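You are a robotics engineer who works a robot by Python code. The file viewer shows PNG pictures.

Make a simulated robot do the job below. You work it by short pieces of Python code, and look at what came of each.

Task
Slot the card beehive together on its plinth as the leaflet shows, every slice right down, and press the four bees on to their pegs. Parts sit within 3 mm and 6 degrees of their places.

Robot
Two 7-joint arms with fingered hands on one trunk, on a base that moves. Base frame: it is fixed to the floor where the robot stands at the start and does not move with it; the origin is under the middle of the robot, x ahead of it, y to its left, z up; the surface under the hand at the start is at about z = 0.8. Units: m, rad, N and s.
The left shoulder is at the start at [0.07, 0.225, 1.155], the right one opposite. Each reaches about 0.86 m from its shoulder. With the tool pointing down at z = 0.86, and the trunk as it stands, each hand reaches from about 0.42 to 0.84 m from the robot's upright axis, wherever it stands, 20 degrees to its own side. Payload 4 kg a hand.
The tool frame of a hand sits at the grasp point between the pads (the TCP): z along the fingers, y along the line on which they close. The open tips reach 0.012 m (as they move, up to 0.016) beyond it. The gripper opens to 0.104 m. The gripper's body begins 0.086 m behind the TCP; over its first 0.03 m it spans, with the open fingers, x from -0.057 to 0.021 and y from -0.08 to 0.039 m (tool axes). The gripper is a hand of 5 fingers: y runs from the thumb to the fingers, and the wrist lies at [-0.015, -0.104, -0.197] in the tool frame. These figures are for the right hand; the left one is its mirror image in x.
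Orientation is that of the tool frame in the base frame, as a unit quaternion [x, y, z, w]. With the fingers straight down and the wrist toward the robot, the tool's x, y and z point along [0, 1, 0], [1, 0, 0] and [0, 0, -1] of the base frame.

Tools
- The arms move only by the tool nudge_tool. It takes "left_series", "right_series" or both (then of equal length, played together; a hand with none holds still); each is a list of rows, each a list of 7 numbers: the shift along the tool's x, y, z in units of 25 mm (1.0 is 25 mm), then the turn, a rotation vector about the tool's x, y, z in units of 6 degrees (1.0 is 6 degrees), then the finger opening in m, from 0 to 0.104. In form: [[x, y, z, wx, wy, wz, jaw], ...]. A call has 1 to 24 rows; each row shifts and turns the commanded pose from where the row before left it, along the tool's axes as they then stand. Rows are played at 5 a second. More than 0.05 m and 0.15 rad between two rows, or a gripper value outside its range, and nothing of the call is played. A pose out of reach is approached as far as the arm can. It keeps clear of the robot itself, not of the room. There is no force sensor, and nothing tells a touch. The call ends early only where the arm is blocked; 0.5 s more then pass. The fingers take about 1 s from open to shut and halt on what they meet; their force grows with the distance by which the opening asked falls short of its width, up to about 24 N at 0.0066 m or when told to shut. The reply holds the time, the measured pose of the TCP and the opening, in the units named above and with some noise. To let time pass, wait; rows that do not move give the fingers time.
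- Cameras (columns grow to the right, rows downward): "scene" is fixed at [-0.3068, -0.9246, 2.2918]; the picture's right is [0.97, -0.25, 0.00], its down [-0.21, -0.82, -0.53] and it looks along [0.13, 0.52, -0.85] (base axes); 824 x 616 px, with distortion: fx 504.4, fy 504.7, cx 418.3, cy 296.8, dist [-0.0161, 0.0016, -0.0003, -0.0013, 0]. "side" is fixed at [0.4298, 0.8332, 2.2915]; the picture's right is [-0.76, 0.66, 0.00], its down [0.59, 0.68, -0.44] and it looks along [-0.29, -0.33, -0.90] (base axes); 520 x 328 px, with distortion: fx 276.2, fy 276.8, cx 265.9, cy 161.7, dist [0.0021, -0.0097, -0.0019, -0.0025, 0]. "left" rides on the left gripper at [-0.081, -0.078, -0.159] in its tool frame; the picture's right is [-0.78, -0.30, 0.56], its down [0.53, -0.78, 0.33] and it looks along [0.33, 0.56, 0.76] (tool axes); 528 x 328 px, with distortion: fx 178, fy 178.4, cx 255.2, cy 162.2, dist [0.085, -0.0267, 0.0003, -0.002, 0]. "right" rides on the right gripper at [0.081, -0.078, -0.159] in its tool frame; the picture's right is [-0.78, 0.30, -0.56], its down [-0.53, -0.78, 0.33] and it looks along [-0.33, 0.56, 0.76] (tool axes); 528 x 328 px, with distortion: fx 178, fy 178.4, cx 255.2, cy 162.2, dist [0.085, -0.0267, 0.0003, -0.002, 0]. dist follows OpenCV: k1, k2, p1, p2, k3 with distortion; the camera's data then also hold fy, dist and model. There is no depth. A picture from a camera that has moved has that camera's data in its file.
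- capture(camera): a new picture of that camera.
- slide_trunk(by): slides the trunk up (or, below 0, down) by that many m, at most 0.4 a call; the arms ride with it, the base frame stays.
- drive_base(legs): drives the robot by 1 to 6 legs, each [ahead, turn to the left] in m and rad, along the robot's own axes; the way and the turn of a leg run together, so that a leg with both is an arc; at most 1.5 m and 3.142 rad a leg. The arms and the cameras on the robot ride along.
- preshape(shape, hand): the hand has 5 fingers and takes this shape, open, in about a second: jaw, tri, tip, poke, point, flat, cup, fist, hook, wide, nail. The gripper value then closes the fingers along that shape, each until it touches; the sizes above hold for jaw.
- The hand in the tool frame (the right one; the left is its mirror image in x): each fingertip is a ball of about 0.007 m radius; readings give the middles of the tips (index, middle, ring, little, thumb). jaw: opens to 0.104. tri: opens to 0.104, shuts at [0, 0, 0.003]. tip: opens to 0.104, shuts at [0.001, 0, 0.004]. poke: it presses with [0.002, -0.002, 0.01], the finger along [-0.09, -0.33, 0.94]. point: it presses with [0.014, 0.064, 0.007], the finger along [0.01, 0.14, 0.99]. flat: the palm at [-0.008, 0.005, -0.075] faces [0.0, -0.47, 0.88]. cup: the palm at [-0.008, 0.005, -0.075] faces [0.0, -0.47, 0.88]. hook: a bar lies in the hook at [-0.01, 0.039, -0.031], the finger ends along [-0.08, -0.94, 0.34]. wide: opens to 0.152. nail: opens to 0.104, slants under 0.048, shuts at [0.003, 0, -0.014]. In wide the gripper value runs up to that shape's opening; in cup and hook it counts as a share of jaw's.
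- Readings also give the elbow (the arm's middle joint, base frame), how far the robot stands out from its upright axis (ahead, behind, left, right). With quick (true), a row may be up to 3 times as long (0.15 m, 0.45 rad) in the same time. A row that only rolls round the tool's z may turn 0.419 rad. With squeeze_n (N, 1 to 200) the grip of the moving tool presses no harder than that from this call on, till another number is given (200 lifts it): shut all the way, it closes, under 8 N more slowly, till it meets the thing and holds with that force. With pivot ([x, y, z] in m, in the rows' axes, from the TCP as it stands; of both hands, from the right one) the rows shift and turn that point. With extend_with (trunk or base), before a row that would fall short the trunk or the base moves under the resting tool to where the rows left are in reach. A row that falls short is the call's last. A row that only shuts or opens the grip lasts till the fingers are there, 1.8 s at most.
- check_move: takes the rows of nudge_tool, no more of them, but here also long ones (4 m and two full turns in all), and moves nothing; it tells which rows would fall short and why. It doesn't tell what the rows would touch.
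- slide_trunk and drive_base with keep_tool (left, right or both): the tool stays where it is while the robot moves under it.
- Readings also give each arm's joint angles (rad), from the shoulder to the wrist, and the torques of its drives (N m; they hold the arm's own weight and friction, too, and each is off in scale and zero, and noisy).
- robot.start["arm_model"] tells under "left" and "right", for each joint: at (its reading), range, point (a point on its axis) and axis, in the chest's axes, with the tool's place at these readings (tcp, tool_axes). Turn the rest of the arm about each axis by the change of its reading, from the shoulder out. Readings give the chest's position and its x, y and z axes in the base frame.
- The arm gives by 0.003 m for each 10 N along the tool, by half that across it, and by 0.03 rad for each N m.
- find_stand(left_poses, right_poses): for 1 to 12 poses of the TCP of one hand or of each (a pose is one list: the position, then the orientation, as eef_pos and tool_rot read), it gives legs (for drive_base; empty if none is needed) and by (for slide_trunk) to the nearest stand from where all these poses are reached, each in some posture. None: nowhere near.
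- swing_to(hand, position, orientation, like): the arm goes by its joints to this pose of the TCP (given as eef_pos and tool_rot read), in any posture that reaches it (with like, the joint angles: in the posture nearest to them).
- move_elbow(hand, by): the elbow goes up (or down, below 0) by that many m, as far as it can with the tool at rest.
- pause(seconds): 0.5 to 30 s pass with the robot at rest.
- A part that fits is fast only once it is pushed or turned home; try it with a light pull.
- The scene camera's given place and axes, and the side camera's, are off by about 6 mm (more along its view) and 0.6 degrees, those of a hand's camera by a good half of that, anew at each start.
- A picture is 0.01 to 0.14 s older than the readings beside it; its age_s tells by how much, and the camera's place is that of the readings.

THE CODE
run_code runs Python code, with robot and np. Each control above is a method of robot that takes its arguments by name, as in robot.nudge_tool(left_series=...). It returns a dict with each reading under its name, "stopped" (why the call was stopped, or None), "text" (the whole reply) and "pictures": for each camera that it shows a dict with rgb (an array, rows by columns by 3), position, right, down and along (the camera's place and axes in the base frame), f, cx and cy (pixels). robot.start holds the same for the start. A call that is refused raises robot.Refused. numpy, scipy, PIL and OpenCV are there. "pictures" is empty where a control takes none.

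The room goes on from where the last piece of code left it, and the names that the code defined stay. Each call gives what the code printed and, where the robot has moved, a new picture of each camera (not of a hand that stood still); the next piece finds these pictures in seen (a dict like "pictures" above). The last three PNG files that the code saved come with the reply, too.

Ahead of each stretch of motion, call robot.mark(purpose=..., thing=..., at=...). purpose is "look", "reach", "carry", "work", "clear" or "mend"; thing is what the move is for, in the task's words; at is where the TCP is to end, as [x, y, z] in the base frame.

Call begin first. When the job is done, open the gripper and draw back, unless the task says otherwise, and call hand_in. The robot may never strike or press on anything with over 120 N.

Request:
begin()

```text
The code runs in /workdir/runs/start0.
time_s: 0.0
left_eef_pos: [0.5574, -0.0496, 1.1415]
left_tool_rot: [0.708, 0.707, 0.0, 0.0]
left_finger_gap: 0.1037
left_shape: jaw
left_fingertips: [[-0.0062, 0.0582, 0.0032], [0.0111, 0.0586, 0.004], [0.0283, 0.0602, -0.0006], [0.043, 0.0572, -0.0188], [0.0001, -0.0596, 0.0018]]
left_joint angles: [1.906, 0.161, -1.428, 1.489, -1.885, 1.634, -1.847]
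left_joint torques: [16.31, 1.56, 6.28, -0.47, -0.89, -0.5, -0.08]
left_elbow: [0.3798, 0.257, 1.2652]
right_eef_pos: [0.3854, -0.4827, 1.1385]
right_tool_rot: [0.708, 0.707, 0.0, 0.0]
right_finger_gap: 0.1034
right_shape: jaw
right_fingertips: [[0.0057, 0.0584, 0.0034], [-0.0112, 0.059, 0.0037], [-0.0276, 0.0589, -0.0004], [-0.0439, 0.0569, -0.019], [-0.0003, -0.0593, 0.0022]]
right_joint angles: [0.147, 1.332, 0.726, 1.963, 1.456, -1.847, 0.237]
right_joint torques: [8.19, 14.12, 3.4, -0.19, -0.18, 0.68, 0.07]
right_elbow: [0.0949, -0.5516, 1.0905]
trunk travel left (down, up): [-0.65, 0.29]
robot x, y, heading: [-0.0056, 0.006, 0.001]
stands out: [0.634, 0.27, 0.322, 0.614]
chest position: [0.0011, 0.0008, 1.1559]
chest axes: [[1.0, 0.0, -0.0002], [0.0, 1.0, 0.0002], [0.0002, -0.0002, 1.0]]
at 0 s; pictures: scene, right, left, side
```

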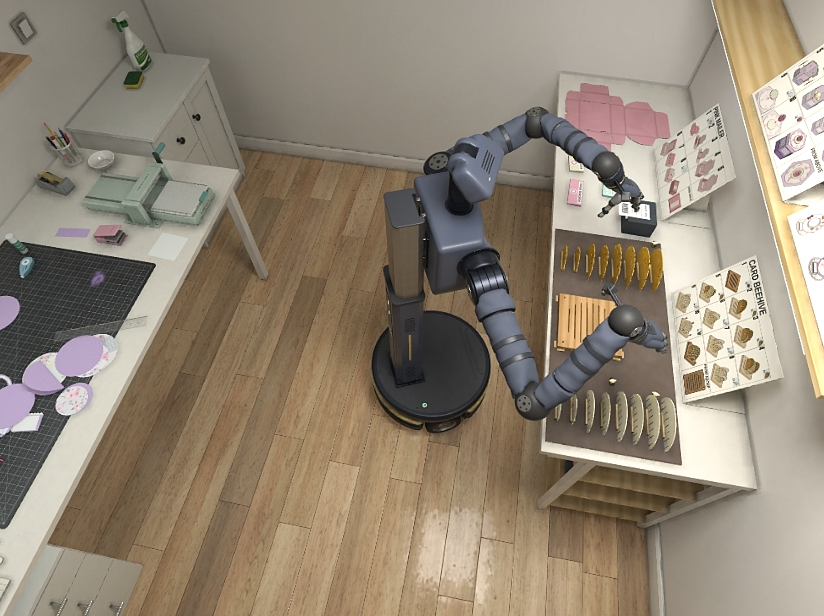

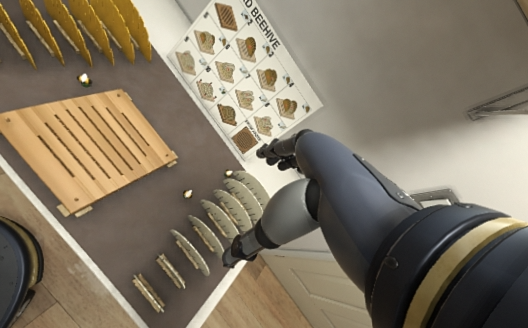

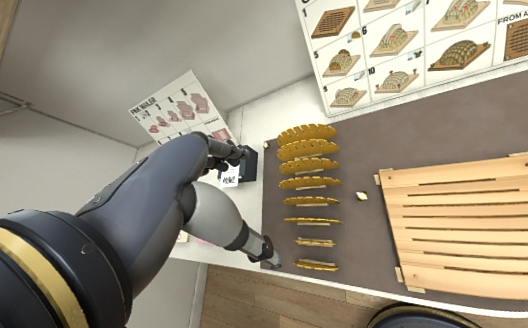

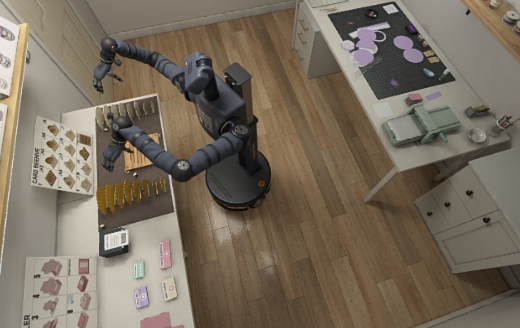

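```python
from PIL import Image
import cv2, os
print(robot.start.keys())
P=robot.start['pictures']
for k,v in P.items():
    print(k,{a:(b if a!='rgb' else b.shape) for a,b in v.items()})
def save(img,name,box=None,s=4):
    im=Image.fromarray(img)
    if box: im=im.crop(box)
    im=im.resize((int(im.width*s),int(im.height*s)),Image.BICUBIC)
    im.save(name)
save(P['scene']['rgb'],'a.png',(530,200,800,480),4)
save(P['left']['rgb'],'b.png',(250,0,528,328),4)
save(P['right']['rgb'],'c.png',(0,0,340,328),3.5)
print(robot.start['arm_model'])
print(os.getcwd())
```

```text
dict_keys(['stopped', 'text', 'time_s', 'left_eef_pos', 'left_tool_rot', 'left_finger_gap', 'left_shape', 'left_fingertips', 'left_joint angles', 'left_joint torques', 'left_elbow', 'right_eef_pos', 'right_tool_rot', 'right_finger_gap', 'right_shape', 'right_fingertips', 'right_joint angles', 'right_joint torques', 'right_elbow', 'trunk travel left (down, up)', 'robot x, y, heading', 'stands out', 'chest position', 'chest axes', 'pictures', 'arm_model'])
scene {'position': array([-0.3068, -0.9246,  2.2918]), 'right': array([ 0.9694, -0.2455,  0.    ]), 'down': array([-0.2079, -0.821 , -0.5318]), 'along': array([ 0.1305,  0.5155, -0.8469]), 'f': 504.4, 'cx': 418.3, 'cy': 296.8, 'fy': 504.7, 'dist': array([-0.0161,  0.0016, -0.0003, -0.0013,  0.    ]), 'model': 'radial', 'age_s': 0.12, 'rgb': (616, 824, 3)}
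right {'position': array([ 0.3075, -0.402 ,  1.298 ]), 'right': array([ 0.2957, -0.7776,  0.5549]), 'down': array([-0.7774, -0.5335, -0.3333]), 'along': array([ 0.5552, -0.3328, -0.7623]), 'f': 178.0, 'cx': 255.2, 'cy': 162.2, 'fy': 178.4, 'dist': array([ 0.085 , -0.0267,  0.0003, -0.002 ,  0.    ]), 'model': 'radial', 'age_s': 0.03, 'rgb': (328, 528, 3)}
left {'position': array([ 0.479 , -0.1309,  1.2987]), 'right': array([-0.2947, -0.7765, -0.557 ]), 'down': array([-0.7778,  0.5335, -0.3324]), 'along': array([ 0.5552,  0.3353, -0.7611]), 'f': 178.0, 'cx': 255.2, 'cy': 162.2, 'fy': 178.4, 'dist': array([ 0.085 , -0.0267,  0.0003, -0.002 ,  0.    ]), 'model': 'radial', 'age_s': 0.05, 'rgb': (328, 528, 3)}
side {'position': array([0.4298, 0.8332, 2.2915]), 'right': array([-0.7555,  0.6551,  0.    ]), 'down': array([ 0.5879,  0.678 , -0.4412]), 'along': array([-0.289 , -0.3333, -0.8974]), 'f': 276.2, 'cx': 265.9, 'cy': 161.7, 'fy': 276.8, 'dist': array([ 0.0021, -0.0097, -0.0019, -0.0025,  0.    ]), 'model': 'radial', 'age_s': 0.085, 'rgb': (328, 520, 3)}
{'left': {'at': [1.90555, 0.16074, -1.42698, 1.48824, -1.88478, 1.63415, -1.84569], 'range': [[-1.15192, 2.96706], [-0.40143, 2.56563], [-2.56563, 2.56563], [0.03491, 2.51327], [-2.86234, 2.86234], [-2.00713, 2.00713], [-3.00197, 3.00197]], 'point': [[0.0698, 0.1552, 0.0], [0.0698, 0.2252, 0.0], [0.1621, 0.2411, 0.0322], [0.3795, 0.2586, 0.1109], [0.4157, 0.1681, 0.1382], [0.4534, -0.0343, 0.1833], [0.4865, -0.0343, 0.1394]], 'axis': [[0.0, -1.0, 0.0002], [-0.3287, 0.0002, 0.9444], [-0.9322, -0.1602, -0.3245], [0.347, -0.1417, -0.9271], [-0.179, 0.9603, -0.2138], [0.7684, 0.2721, 0.5792], [-0.6018, -0.0003, 0.7986]], 'slides': [False, False, False, False, False, False, False], 'tcp': [0.5579, -0.0493, -0.014], 'tool_axes':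 [[-0.0007, 1.0, -0.0002], [1.0, 0.0007, 0.0], [0.0, -0.0002, -1.0]]}, 'right': {'at': [0.14661, 1.33238, 0.72571, 1.96315, 1.45473, -1.84603, 0.23806], 'range': [[-1.15192, 2.96706], [-0.40143, 2.56563], [-2.56563, 2.56563], [0.03491, 2.51327], [-2.86234, 2.86234], [-2.00713, 2.00713], [-3.00197, 3.00197]], 'point': [[0.0698, -0.1548, 0.0001], [0.0698, -0.2248, 0.0001], [0.0732, -0.321, -0.023], [0.0941, -0.5486, -0.062], [0.1576, -0.5452, 0.0168], [0.2805, -0.4974, 0.1812], [0.3136, -0.4974, 0.1373]], 'axis': [[0.0, -1.0, 0.0002], [-0.9892, 0.0, -0.1463], [0.0346, -0.9717, -0.2335], [-0.7629, -0.1766, 0.6219], [0.5833, 0.2269, 0.7799], [0.1886, -0.9718, 0.1416], [0.6018, 0.0004, -0.7986]], 'slides': [False, False, False, False, False, False, False], 'tcp': [0.385, -0.4823, -0.016], 'tool_axes': [[-0.0003, 1.0, 0.0003], [1.0, 0.0003, 0.0], [0.0, 0.0003, -1.0]]}}
/workdir/runs/start0
at 0 s; pictures: a.png, b.png, c.png
```

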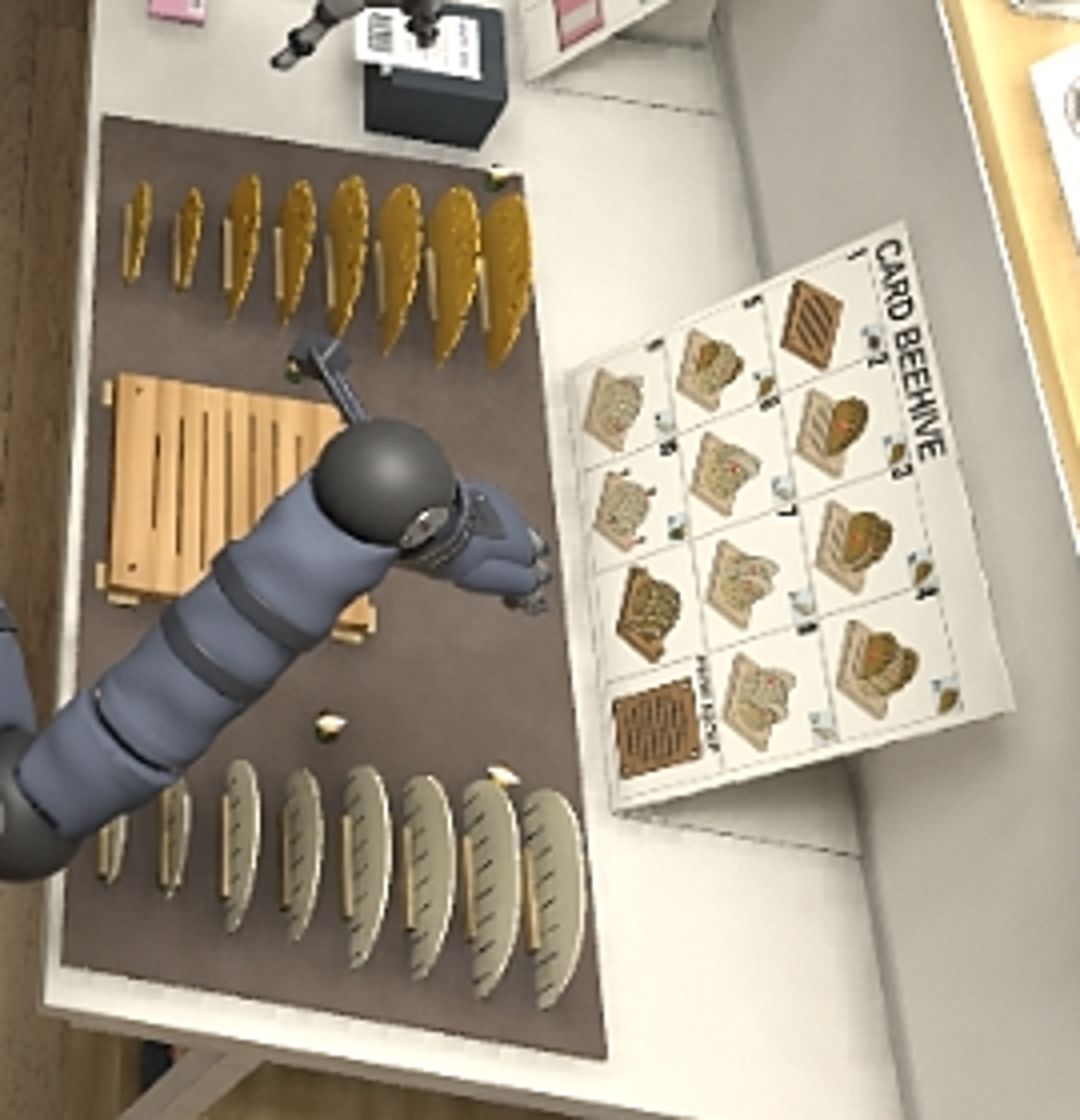

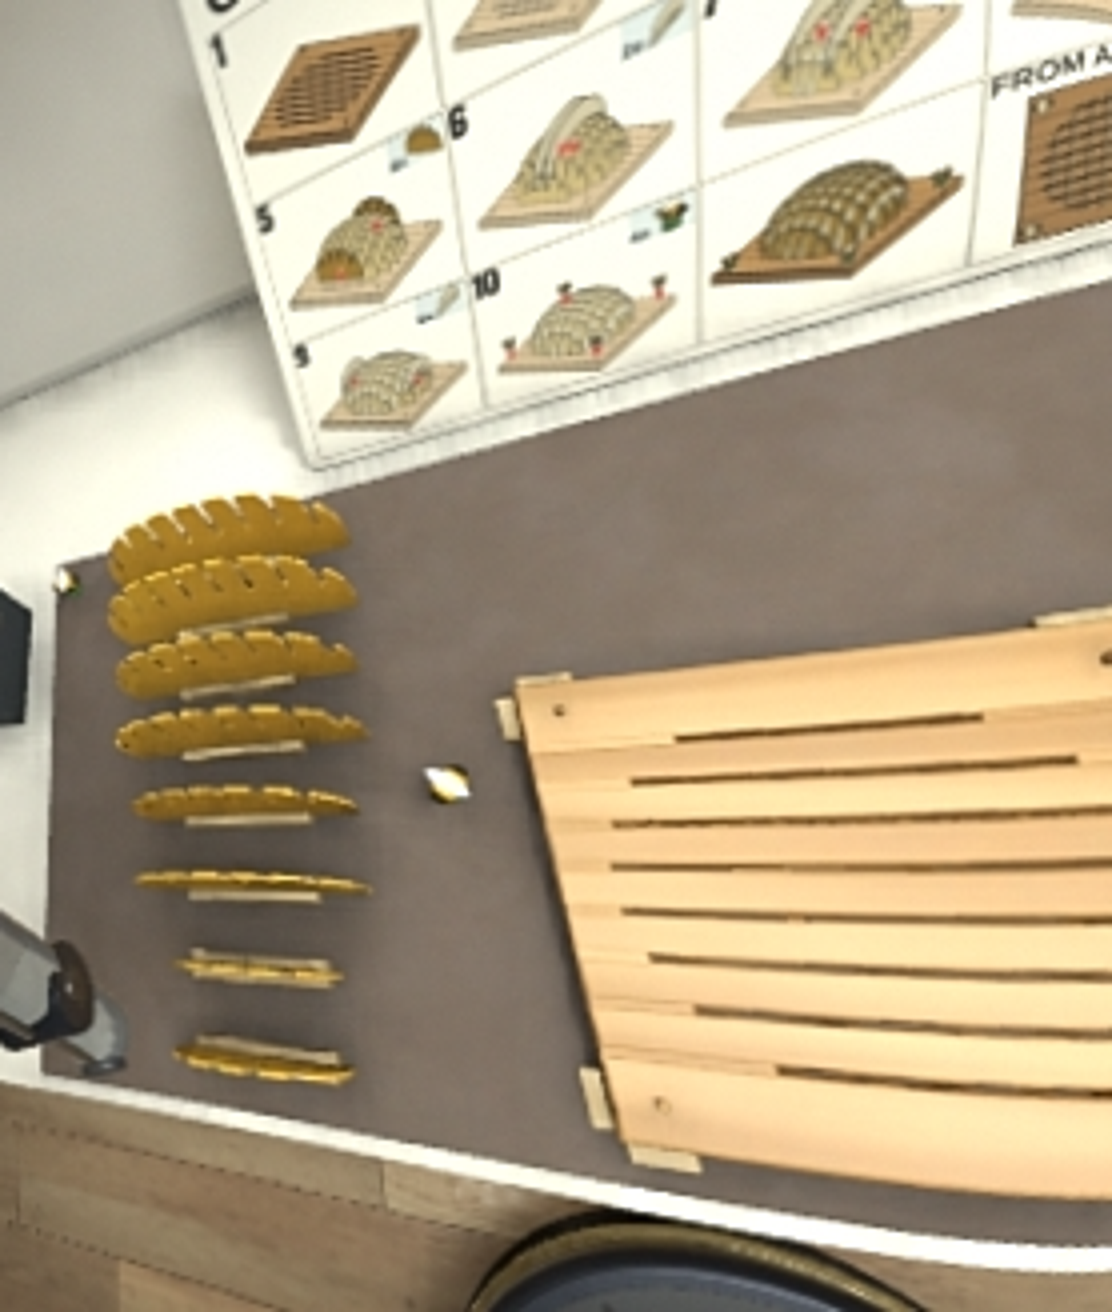

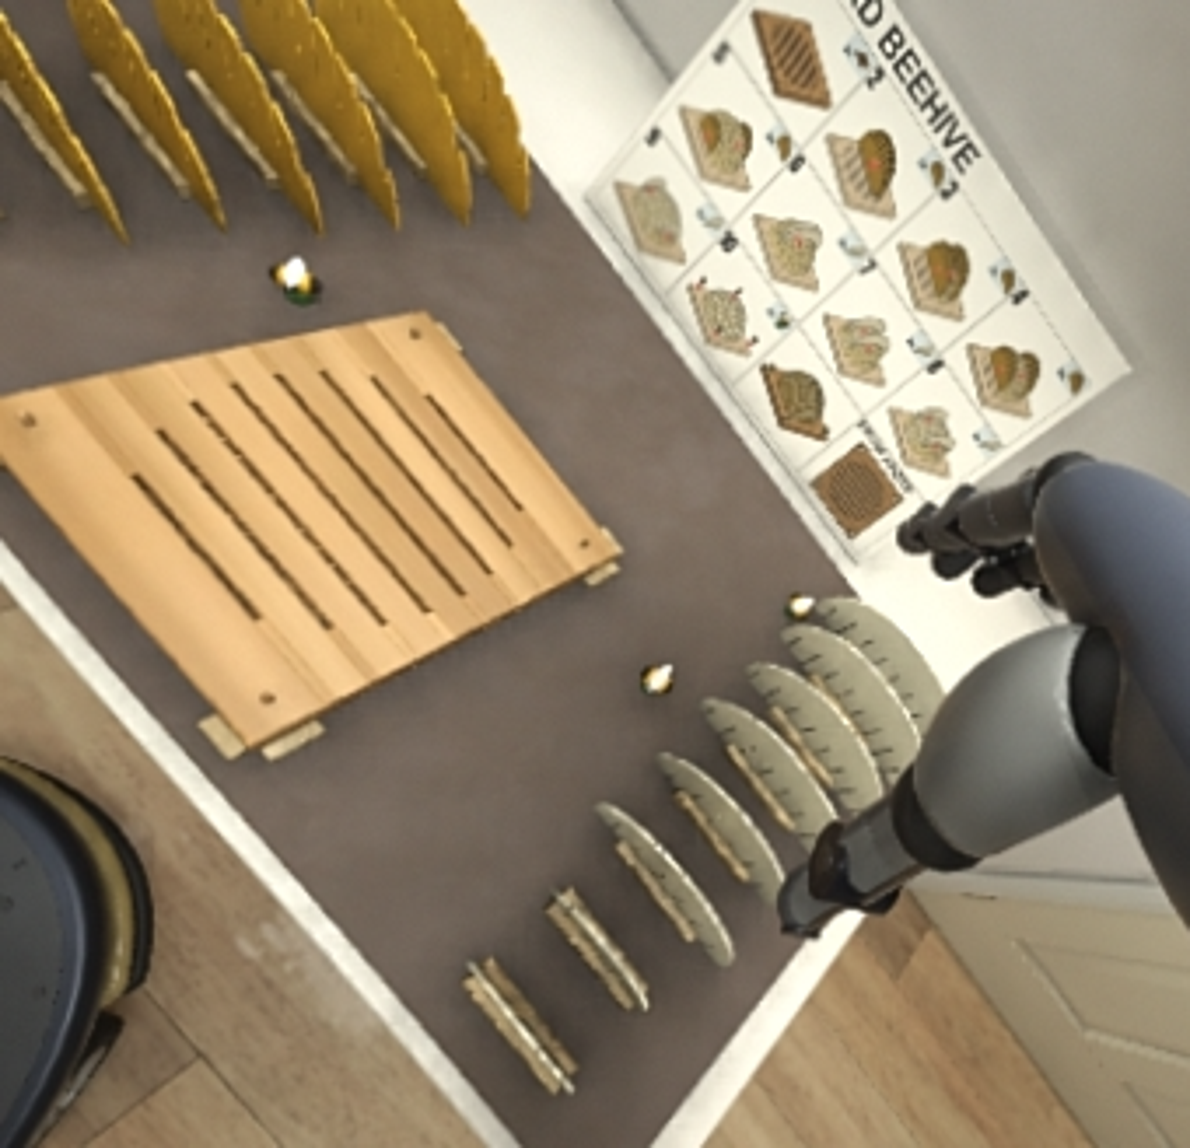

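```python
from scipy.spatial.transform import Rotation as Rot
from scipy.optimize import least_squares
import pickle, time
def Kof(c): return np.array([[c['f'],0,c['cx']],[0,c.get('fy',c['f']),c['cy']],[0,0,1.]])
def Rof(c):
    R=np.array([c['right'],c['down'],c['along']]); U,_,Vt=np.linalg.svd(R); return U@Vt
def proj(c,X):
    X=np.asarray(X,float); sh=X.shape[:-1]; X=X.reshape(-1,3)
    Y=(X-c['position'])@Rof(c).T
    x=Y[:,0]/Y[:,2]; y=Y[:,1]/Y[:,2]
    k1,k2,p1,p2,k3=c['dist']; r2=x*x+y*y; r2c=np.minimum(r2,3.6)
    g=1+k1*r2c+k2*r2c*r2c
    xd=x*g+2*p1*x*y+p2*(r2+2*x*x); yd=y*g+p1*(r2+2*y*y)+2*p2*x*y
    uv=np.stack([c['f']*xd+c['cx'],c['fy']*yd+c['cy']],-1)
    uv[Y[:,2]<=0]=-1e4
    return uv.reshape(sh+(2,))
def ray(c,uv):
    uv=np.asarray(uv,float).reshape(-1,1,2)
    n=cv2.undistortPointsIter(uv,Kof(c),np.array(c['dist'],float),None,None,(3,50,1e-9)).reshape(-1,2)
    d=np.c_[n,np.ones(len(n))]@Rof(c)
    return d/np.linalg.norm(d,axis=1,keepdims=True)
def onplane(c,uv,val,ax=2):
    d=ray(c,uv); t=(val-c['position'][ax])/d[:,ax]
    return c['position']+d*t[:,None]
def tri(obs):
    A=np.zeros((3,3));b=np.zeros(3)
    for c,uv in obs:
        d=ray(c,uv)[0]; M=np.eye(3)-np.outer(d,d); w=c['f']**2/ max(np.linalg.norm(c['position']-np.array([.5,-.25,.8])),.1)**2
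        A+=w*M;b+=w*M@c['position']
    X=np.linalg.solve(A,b)
    return X,[np.round(proj(c,X)-uv,1) for c,uv in obs]
def avg(cam,n=6):
    L=[robot.capture(camera=cam) for i in range(n)]
    ps=[l['pictures'][cam] for l in L]
    c=dict(ps[0]); c['rgb']=np.mean([p['rgb'].astype(float) for p in ps],0).round().astype(np.uint8)
    for k in ['position','right','down','along']: c[k]=np.mean([p[k] for p in ps],0)
    return c,L
def rect(c,O,U,V,w,h,res):
    # O top-left, U unit right, V unit down
    a,b=np.meshgrid(np.arange(int(w/res))*res,np.arange(int(h/res))*res)
    X=np.asarray(O)+a[...,None]*np.asarray(U)+b[...,None]*np.asarray(V)
    uv=proj(c,X).astype(np.float32)
    return cv2.remap(c['rgb'],uv[...,0],uv[...,1],cv2.INTER_CUBIC)
S0={}
for cam in ['scene','side','left','right']:
    S0[cam],L=avg(cam,8)
    print(cam,np.std([l['pictures'][cam]['position'] for l in L],0))
print(L[0]['text']); print(L[0].keys())
def top(c,z,x0=0.25,x1=0.75,y0=-0.65,y1=0.2,res=0.0006,grid=0.05):
    im=rect(c,[x1,y1,z],[0,-1,0],[-1,0,0],y1-y0,x1-x0,res).copy()
    if grid:
      for x in np.arange(np.ceil(x0/grid)*grid,x1,grid):
        r=int(round((x1-x)/res)); cv2.line(im,(0,r),(12,r),(255,0,0),1); cv2.putText(im,'%.3f'%x,(14,r+4),0,0.4,(255,0,0),1)
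      for y in np.arange(np.ceil(y0/grid)*grid,y1,grid):
        r=int(round((y1-y)/res)); cv2.line(im,(r,0),(r,12),(255,0,0),1); cv2.putText(im,'%.3f'%y,(r-18,24),0,0.4,(255,0,0),1)
    return im
Image.fromarray(top(S0['scene'],0.8)).save('a.png')
Image.fromarray(top(S0['left'],0.8)).save('b.png')
Image.fromarray(top(S0['right'],0.8)).save('c.png')
```

```text
scene [0. 0. 0.]
side [5.55111512e-17 1.11022302e-16 4.44089210e-16]
left [5.55111512e-17 0.00000000e+00 0.00000000e+00]
right [5.55111512e-17 5.55111512e-17 0.00000000e+00]
taken
dict_keys(['stopped', 'text', 'taken', 'pictures'])
at 0 s; pictures: a.png, b.png, c.png
```

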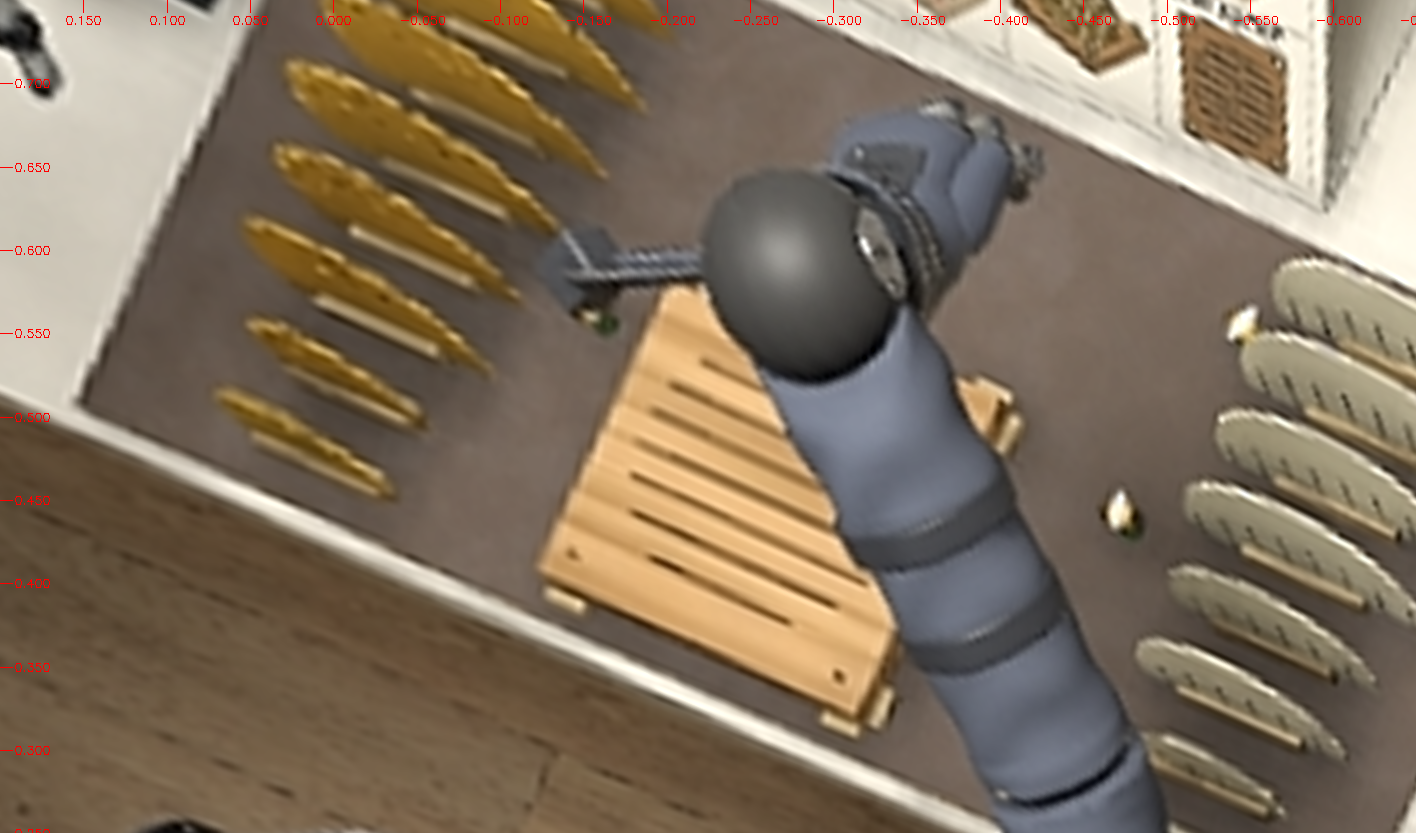

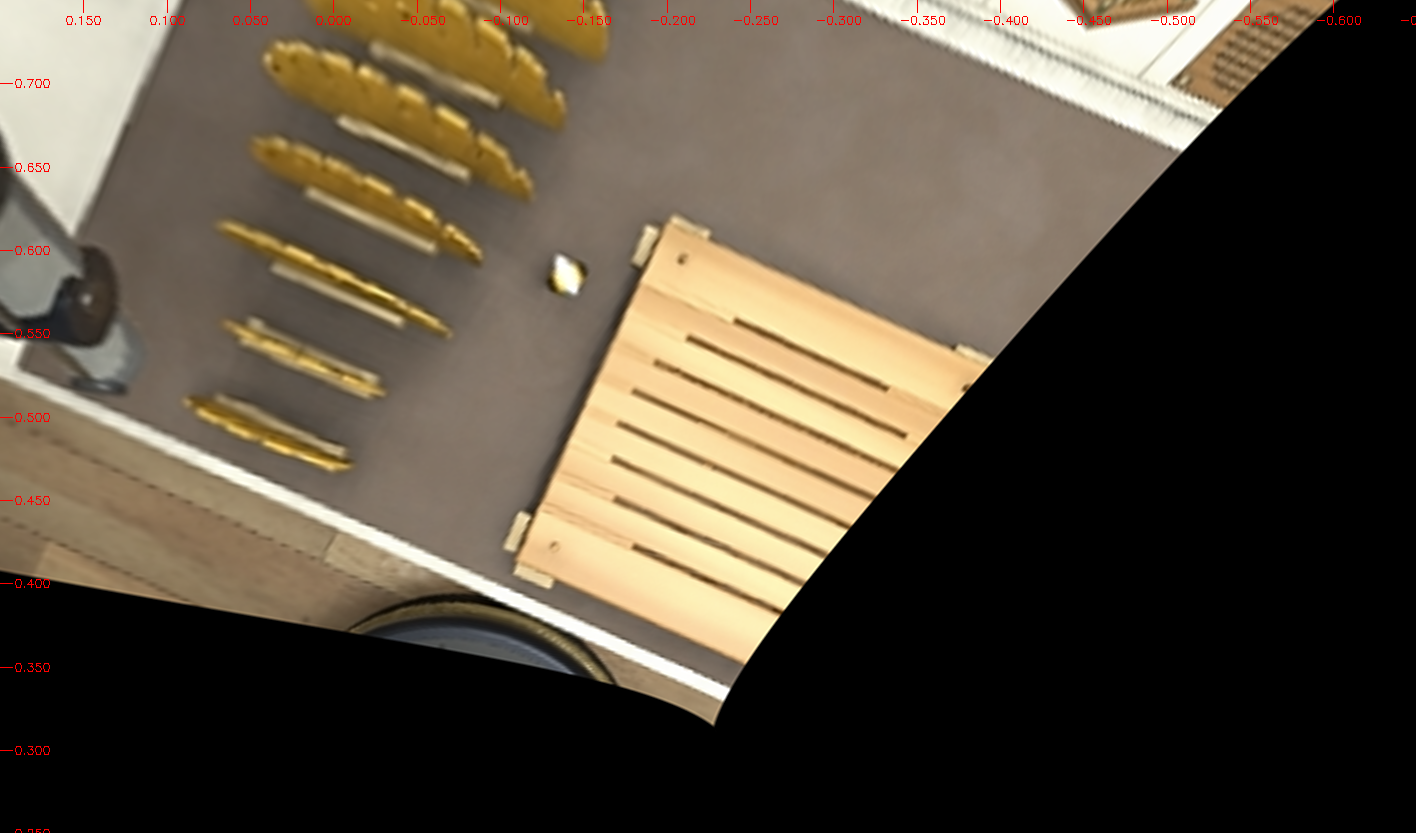

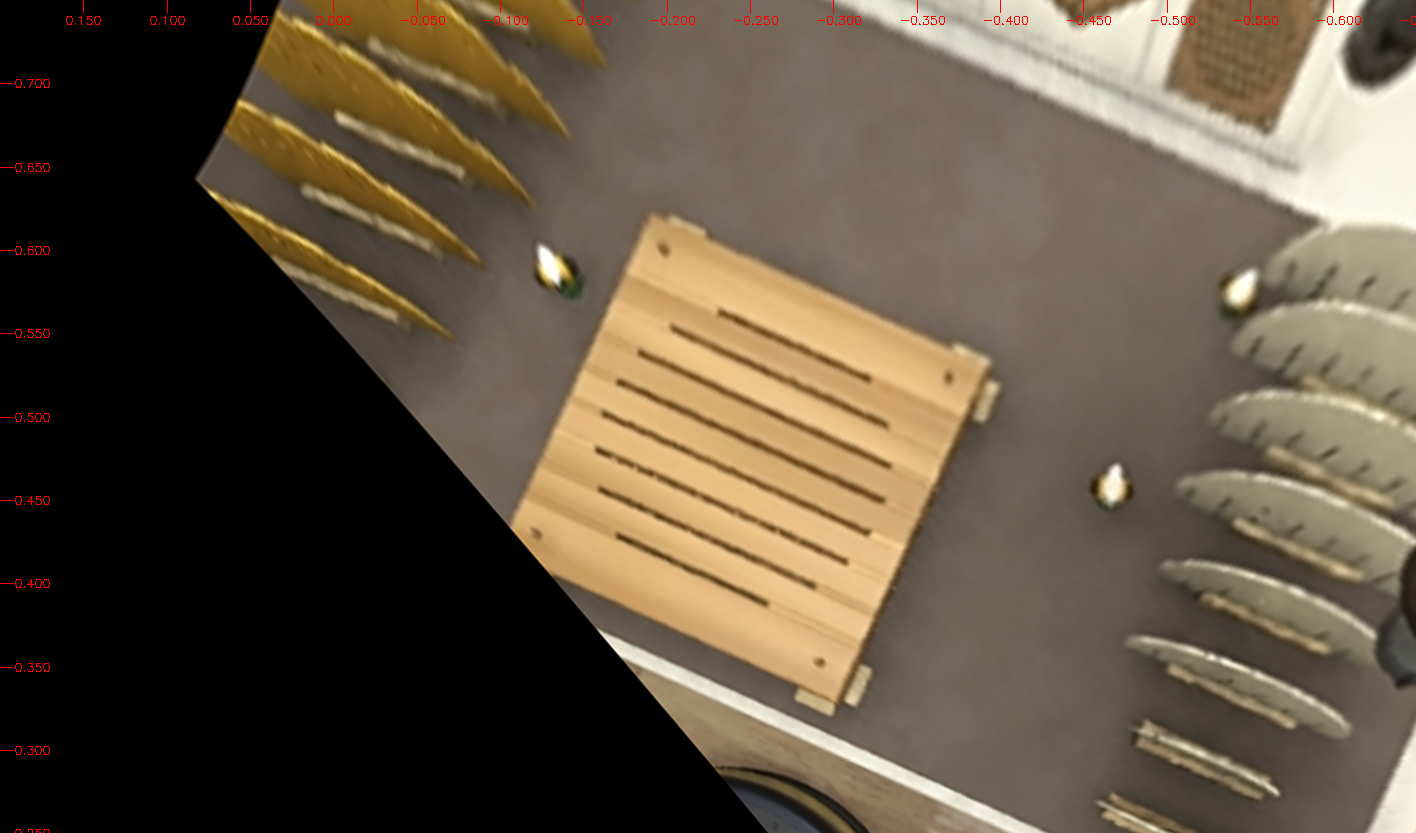

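```python
# leaflet corners in scene & right
save(S0['scene']['rgb'],'a.png',(660,245,795,415),7)
save(S0['right']['rgb'],'b.png',(155,0,335,170),7)
save(S0['left']['rgb'],'c.png',(290,0,528,130),6)
```

```text
at 0 s; pictures: a.png, b.png, c.png
```

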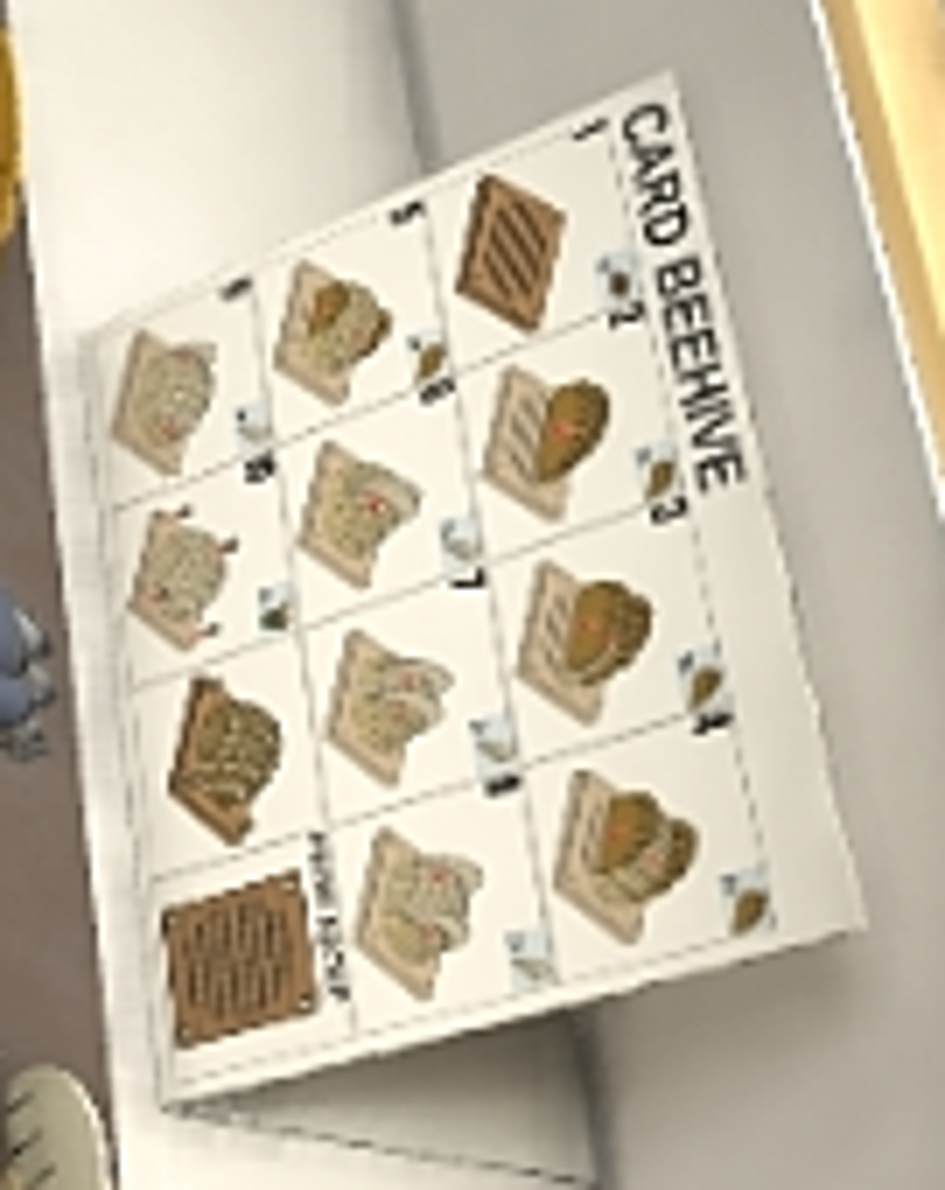

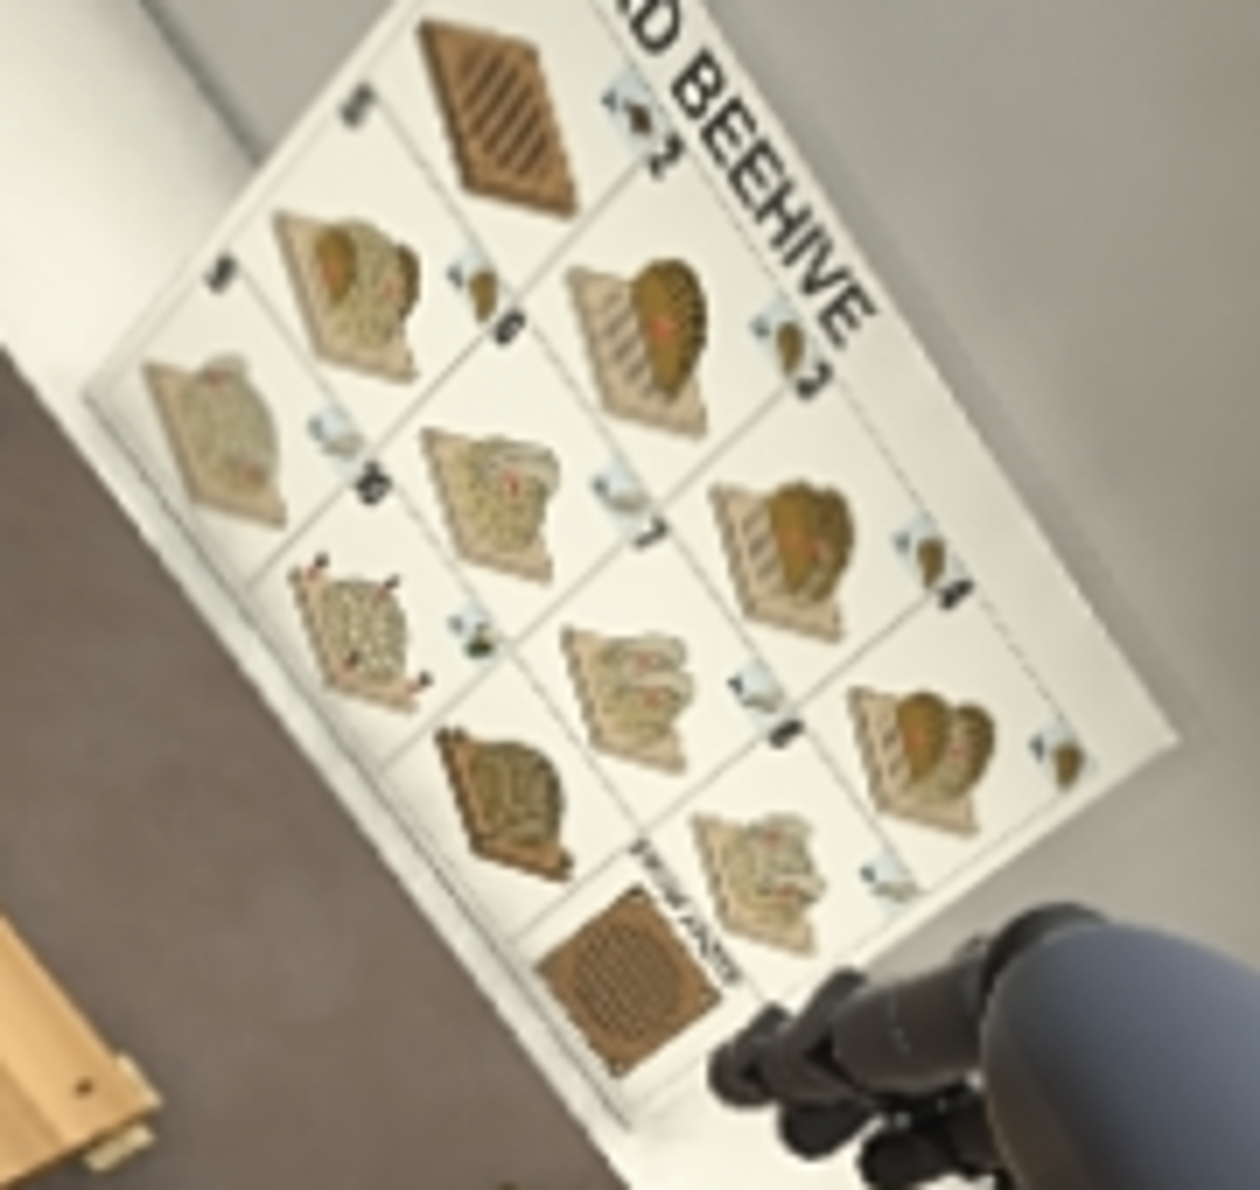

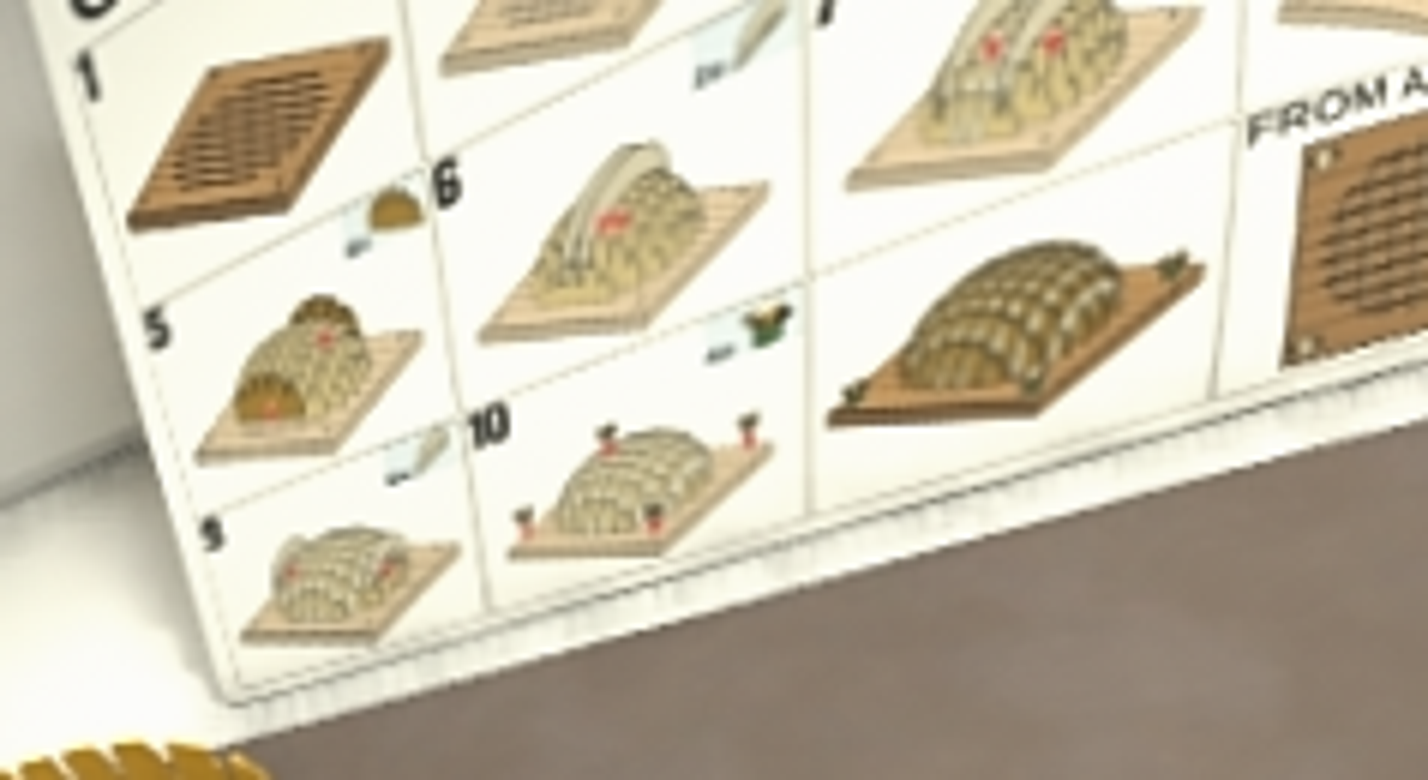

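```python
def px2w(p,z=0.8,x1=0.75,y1=0.2,res=0.0006): return np.array([x1-p[1]*res,y1-p[0]*res,z])
cl,cr,cs,cd=S0['left'],S0['right'],S0['scene'],S0['side']
def T2(pl,pr): return tri([(cl,proj(cl,px2w(pl))),(cr,proj(cr,px2w(pr)))])
for n,pl,pr in [('g8 left end',(735,320),(718,312)),('g8 right',(889,388),(871,379)),('g7 l',(686,338),(670,327)),('g7r',(907,436),(888,426)),('g1 l',(633,546),(617,536)),('g4l',(617,423),(601,412)),('peg FL',(682,259),(663,248)),('peg NL',(553,546),(537,534)),('bee',(567,274),(550,268)),('holder5',(338,120),(336,116))]:
    print(n,T2(pl,pr))
th=np.arctan2(-(603-536),(768-617)); print(np.degrees(th))
TH=np.radians(-24.0); O=np.array([0.472,-0.252,0])
def setframe(th,o):
    global TH,O,U,V,RW
    TH=th;O=np.array([o[0],o[1],0.]);U=np.array([np.cos(th),np.sin(th),0]);V=np.array([-np.sin(th),np.cos(th),0]);RW=np.array([U,V,[0,0,1]]).T
setframe(TH,O)
def W(p): return np.asarray(p,float)@RW.T+O
def Lc(p): return (np.asarray(p,float)-O)@RW
def topL(c,z,u0=-0.15,u1=0.3,v0=-0.42,v1=0.42,res=0.0006,grid=0.05):
    im=rect(c,W([u1,v1,z]),-V,-U,v1-v0,u1-u0,res).copy()
    if grid:
      for x in np.arange(np.ceil(u0/grid)*grid,u1,grid):
        r=int(round((u1-x)/res)); cv2.line(im,(0,r),(12,r),(255,0,0),1); cv2.putText(im,'%.3f'%x,(14,r+4),0,0.4,(255,0,0),1)
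      for y in np.arange(np.ceil(v0/grid)*grid,v1,grid):
        r=int(round((v1-y)/res)); cv2.line(im,(r,0),(r,12),(255,0,0),1); cv2.putText(im,'%.3f'%y,(r-18,24),0,0.4,(255,0,0),1)
    return im
def sv(im,n): Image.fromarray(im).save(n)
sv(topL(cs,0.8),'a.png');sv(topL(cl,0.8),'b.png');sv(topL(cr,0.8),'c.png')
```

```text
g8 left end (array([ 0.55479952, -0.23692082,  0.81691483]), [array([0. , 0.3]), array([ 0.3, -0.1])])
g8 right (array([ 0.51538445, -0.32575893,  0.8180202 ]), [array([0. , 0.3]), array([ 0.3, -0.1])])
g7 l (array([ 0.54498355, -0.20889029,  0.8174061 ]), [array([-0. , -0.1]), array([-0.1,  0. ])])
g7r (array([ 0.48767141, -0.33571801,  0.81918934]), [array([0. , 0.3]), array([ 0.2, -0.1])])
g1 l (array([ 0.42430418, -0.17812079,  0.8169795 ]), [array([0., 0.]), array([ 0., -0.])])
g4l (array([ 0.49576506, -0.16893285,  0.81742783]), [array([-0. , -0.1]), array([-0.2,  0. ])])
peg FL (array([ 0.5898377 , -0.20598272,  0.81969817]), [array([0. , 0.1]), array([ 0.1, -0. ])])
peg NL (array([ 0.42479609, -0.13199323,  0.81794712]), [array([-0. , -0.3]), array([-0.4,  0.1])])
bee (array([ 0.58121997, -0.13934523,  0.8161651 ]), [array([0. , 0.5]), array([ 0.7, -0.1])])
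holder5 (array([ 0.6772724 , -0.00392783,  0.80323225]), [array([ 0. , -0.2]), array([-0.4,  0. ])])
-23.92727338004945
at 0 s; pictures: a.png, b.png, c.png
```

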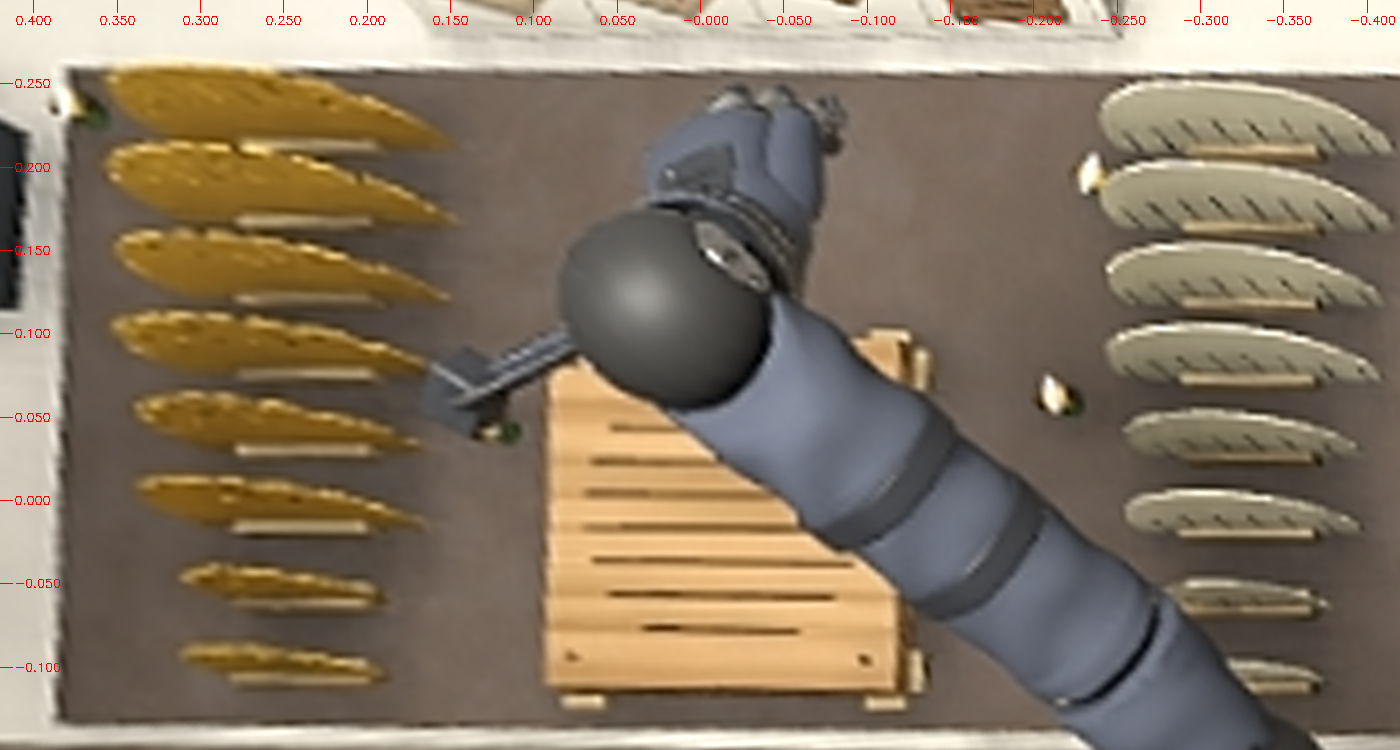

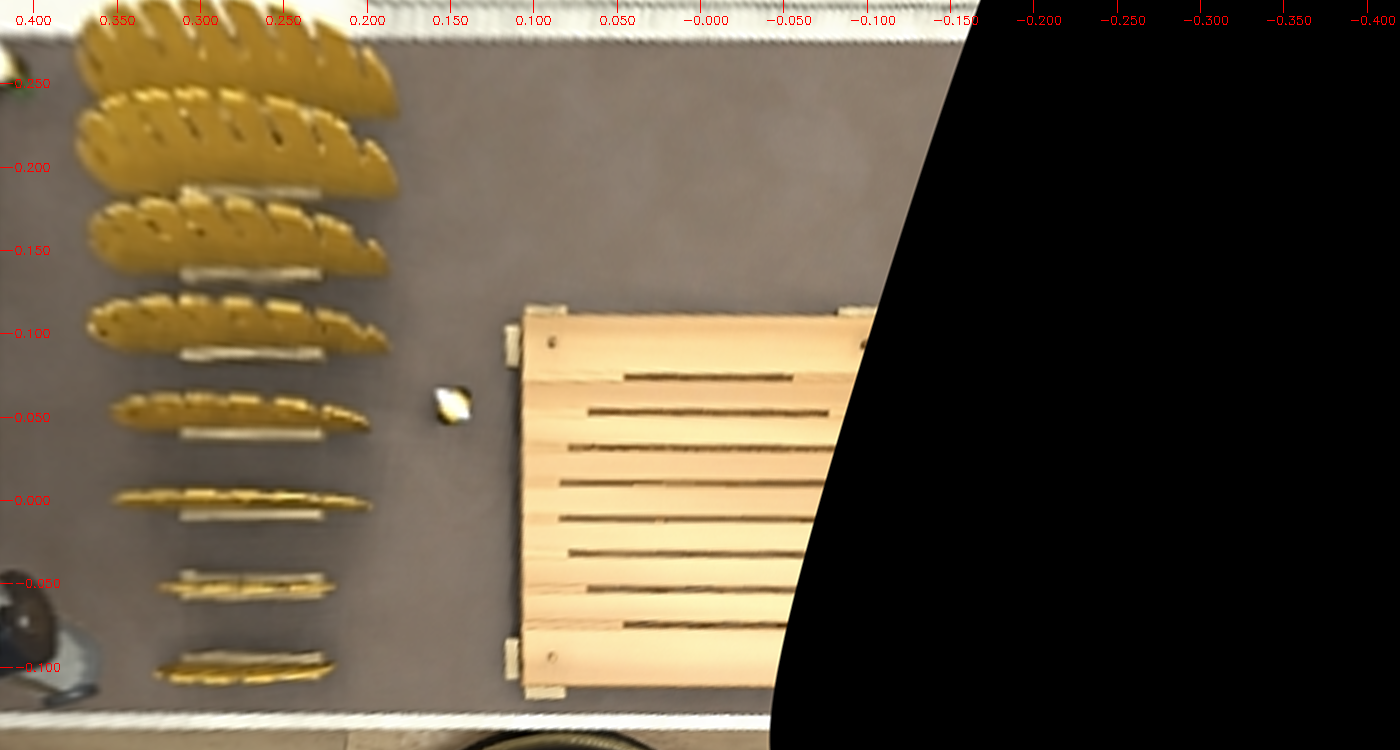

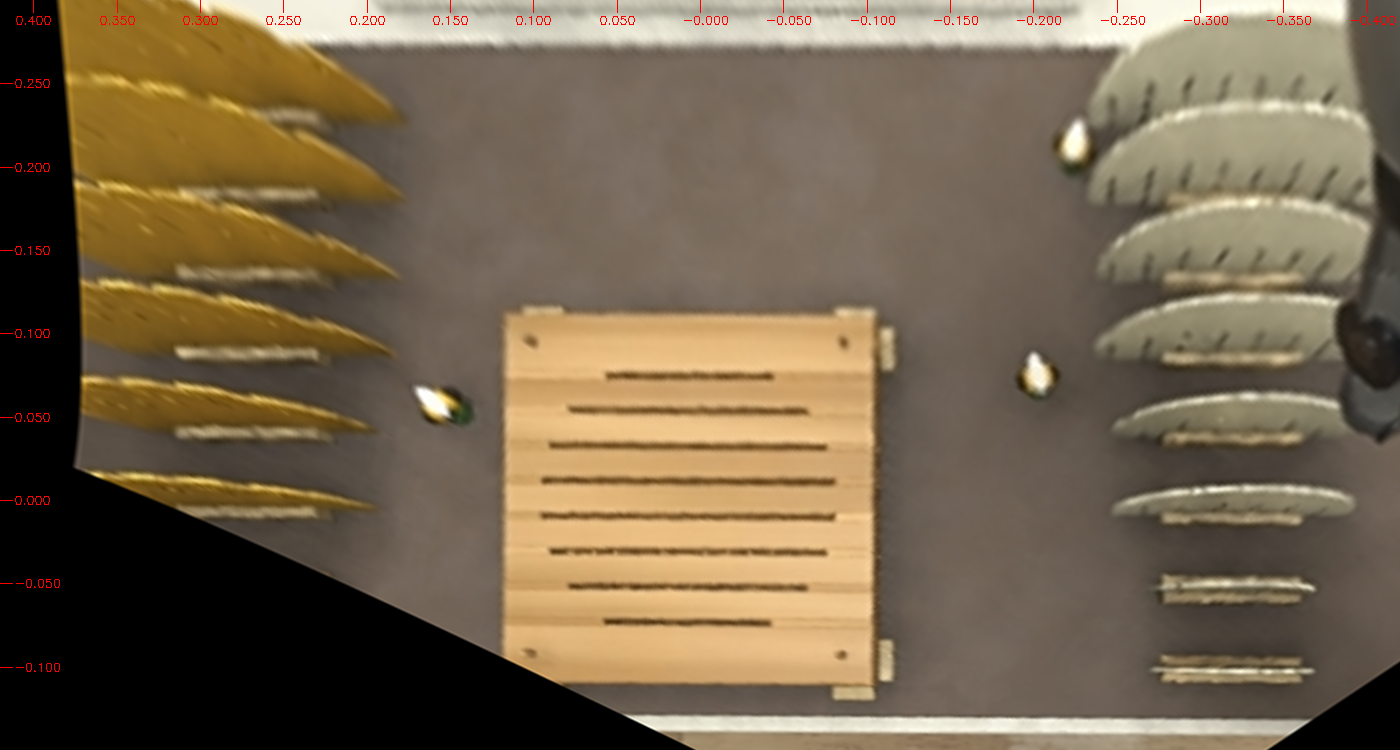

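```python
def front(c,u,v0,v1,z0=0.79,z1=0.91,res=0.0003,grid=0.01):
    im=rect(c,W([u,v1,z1]),-V,[0,0,-1],v1-v0,z1-z0,res).copy()
    for x in np.arange(np.ceil(z0/grid)*grid,z1,grid):
        r=int(round((z1-x)/res)); cv2.line(im,(0,r),(12,r),(255,0,0),1); cv2.putText(im,'%.3f'%x,(14,r+4),0,0.35,(255,0,0),1)
    for y in np.arange(np.ceil(v0/grid/2)*grid*2,v1,grid*2):
        r=int(round((v1-y)/res)); cv2.line(im,(r,0),(r,12),(255,0,0),1); cv2.putText(im,'%.3f'%y,(r-18,24),0,0.35,(255,0,0),1)
    return im
sv(np.vstack([np.hstack([front(c,u,0.17,0.38) for u in [0.232,0.186]]) for c in [cl,cr]]),'a.png')
sv(np.vstack([np.hstack([front(c,u,-0.43,-0.22) for u in us]) for c,us in [(cr,[0.232,0.186]),(cr,[0.138,0.09]),(cs,[0.215,0.168])]]),'b.png')
save(cd['rgb'],'c.png',(70,20,200,240),6)
```

```text
at 0 s; pictures: a.png, b.png, c.png
```

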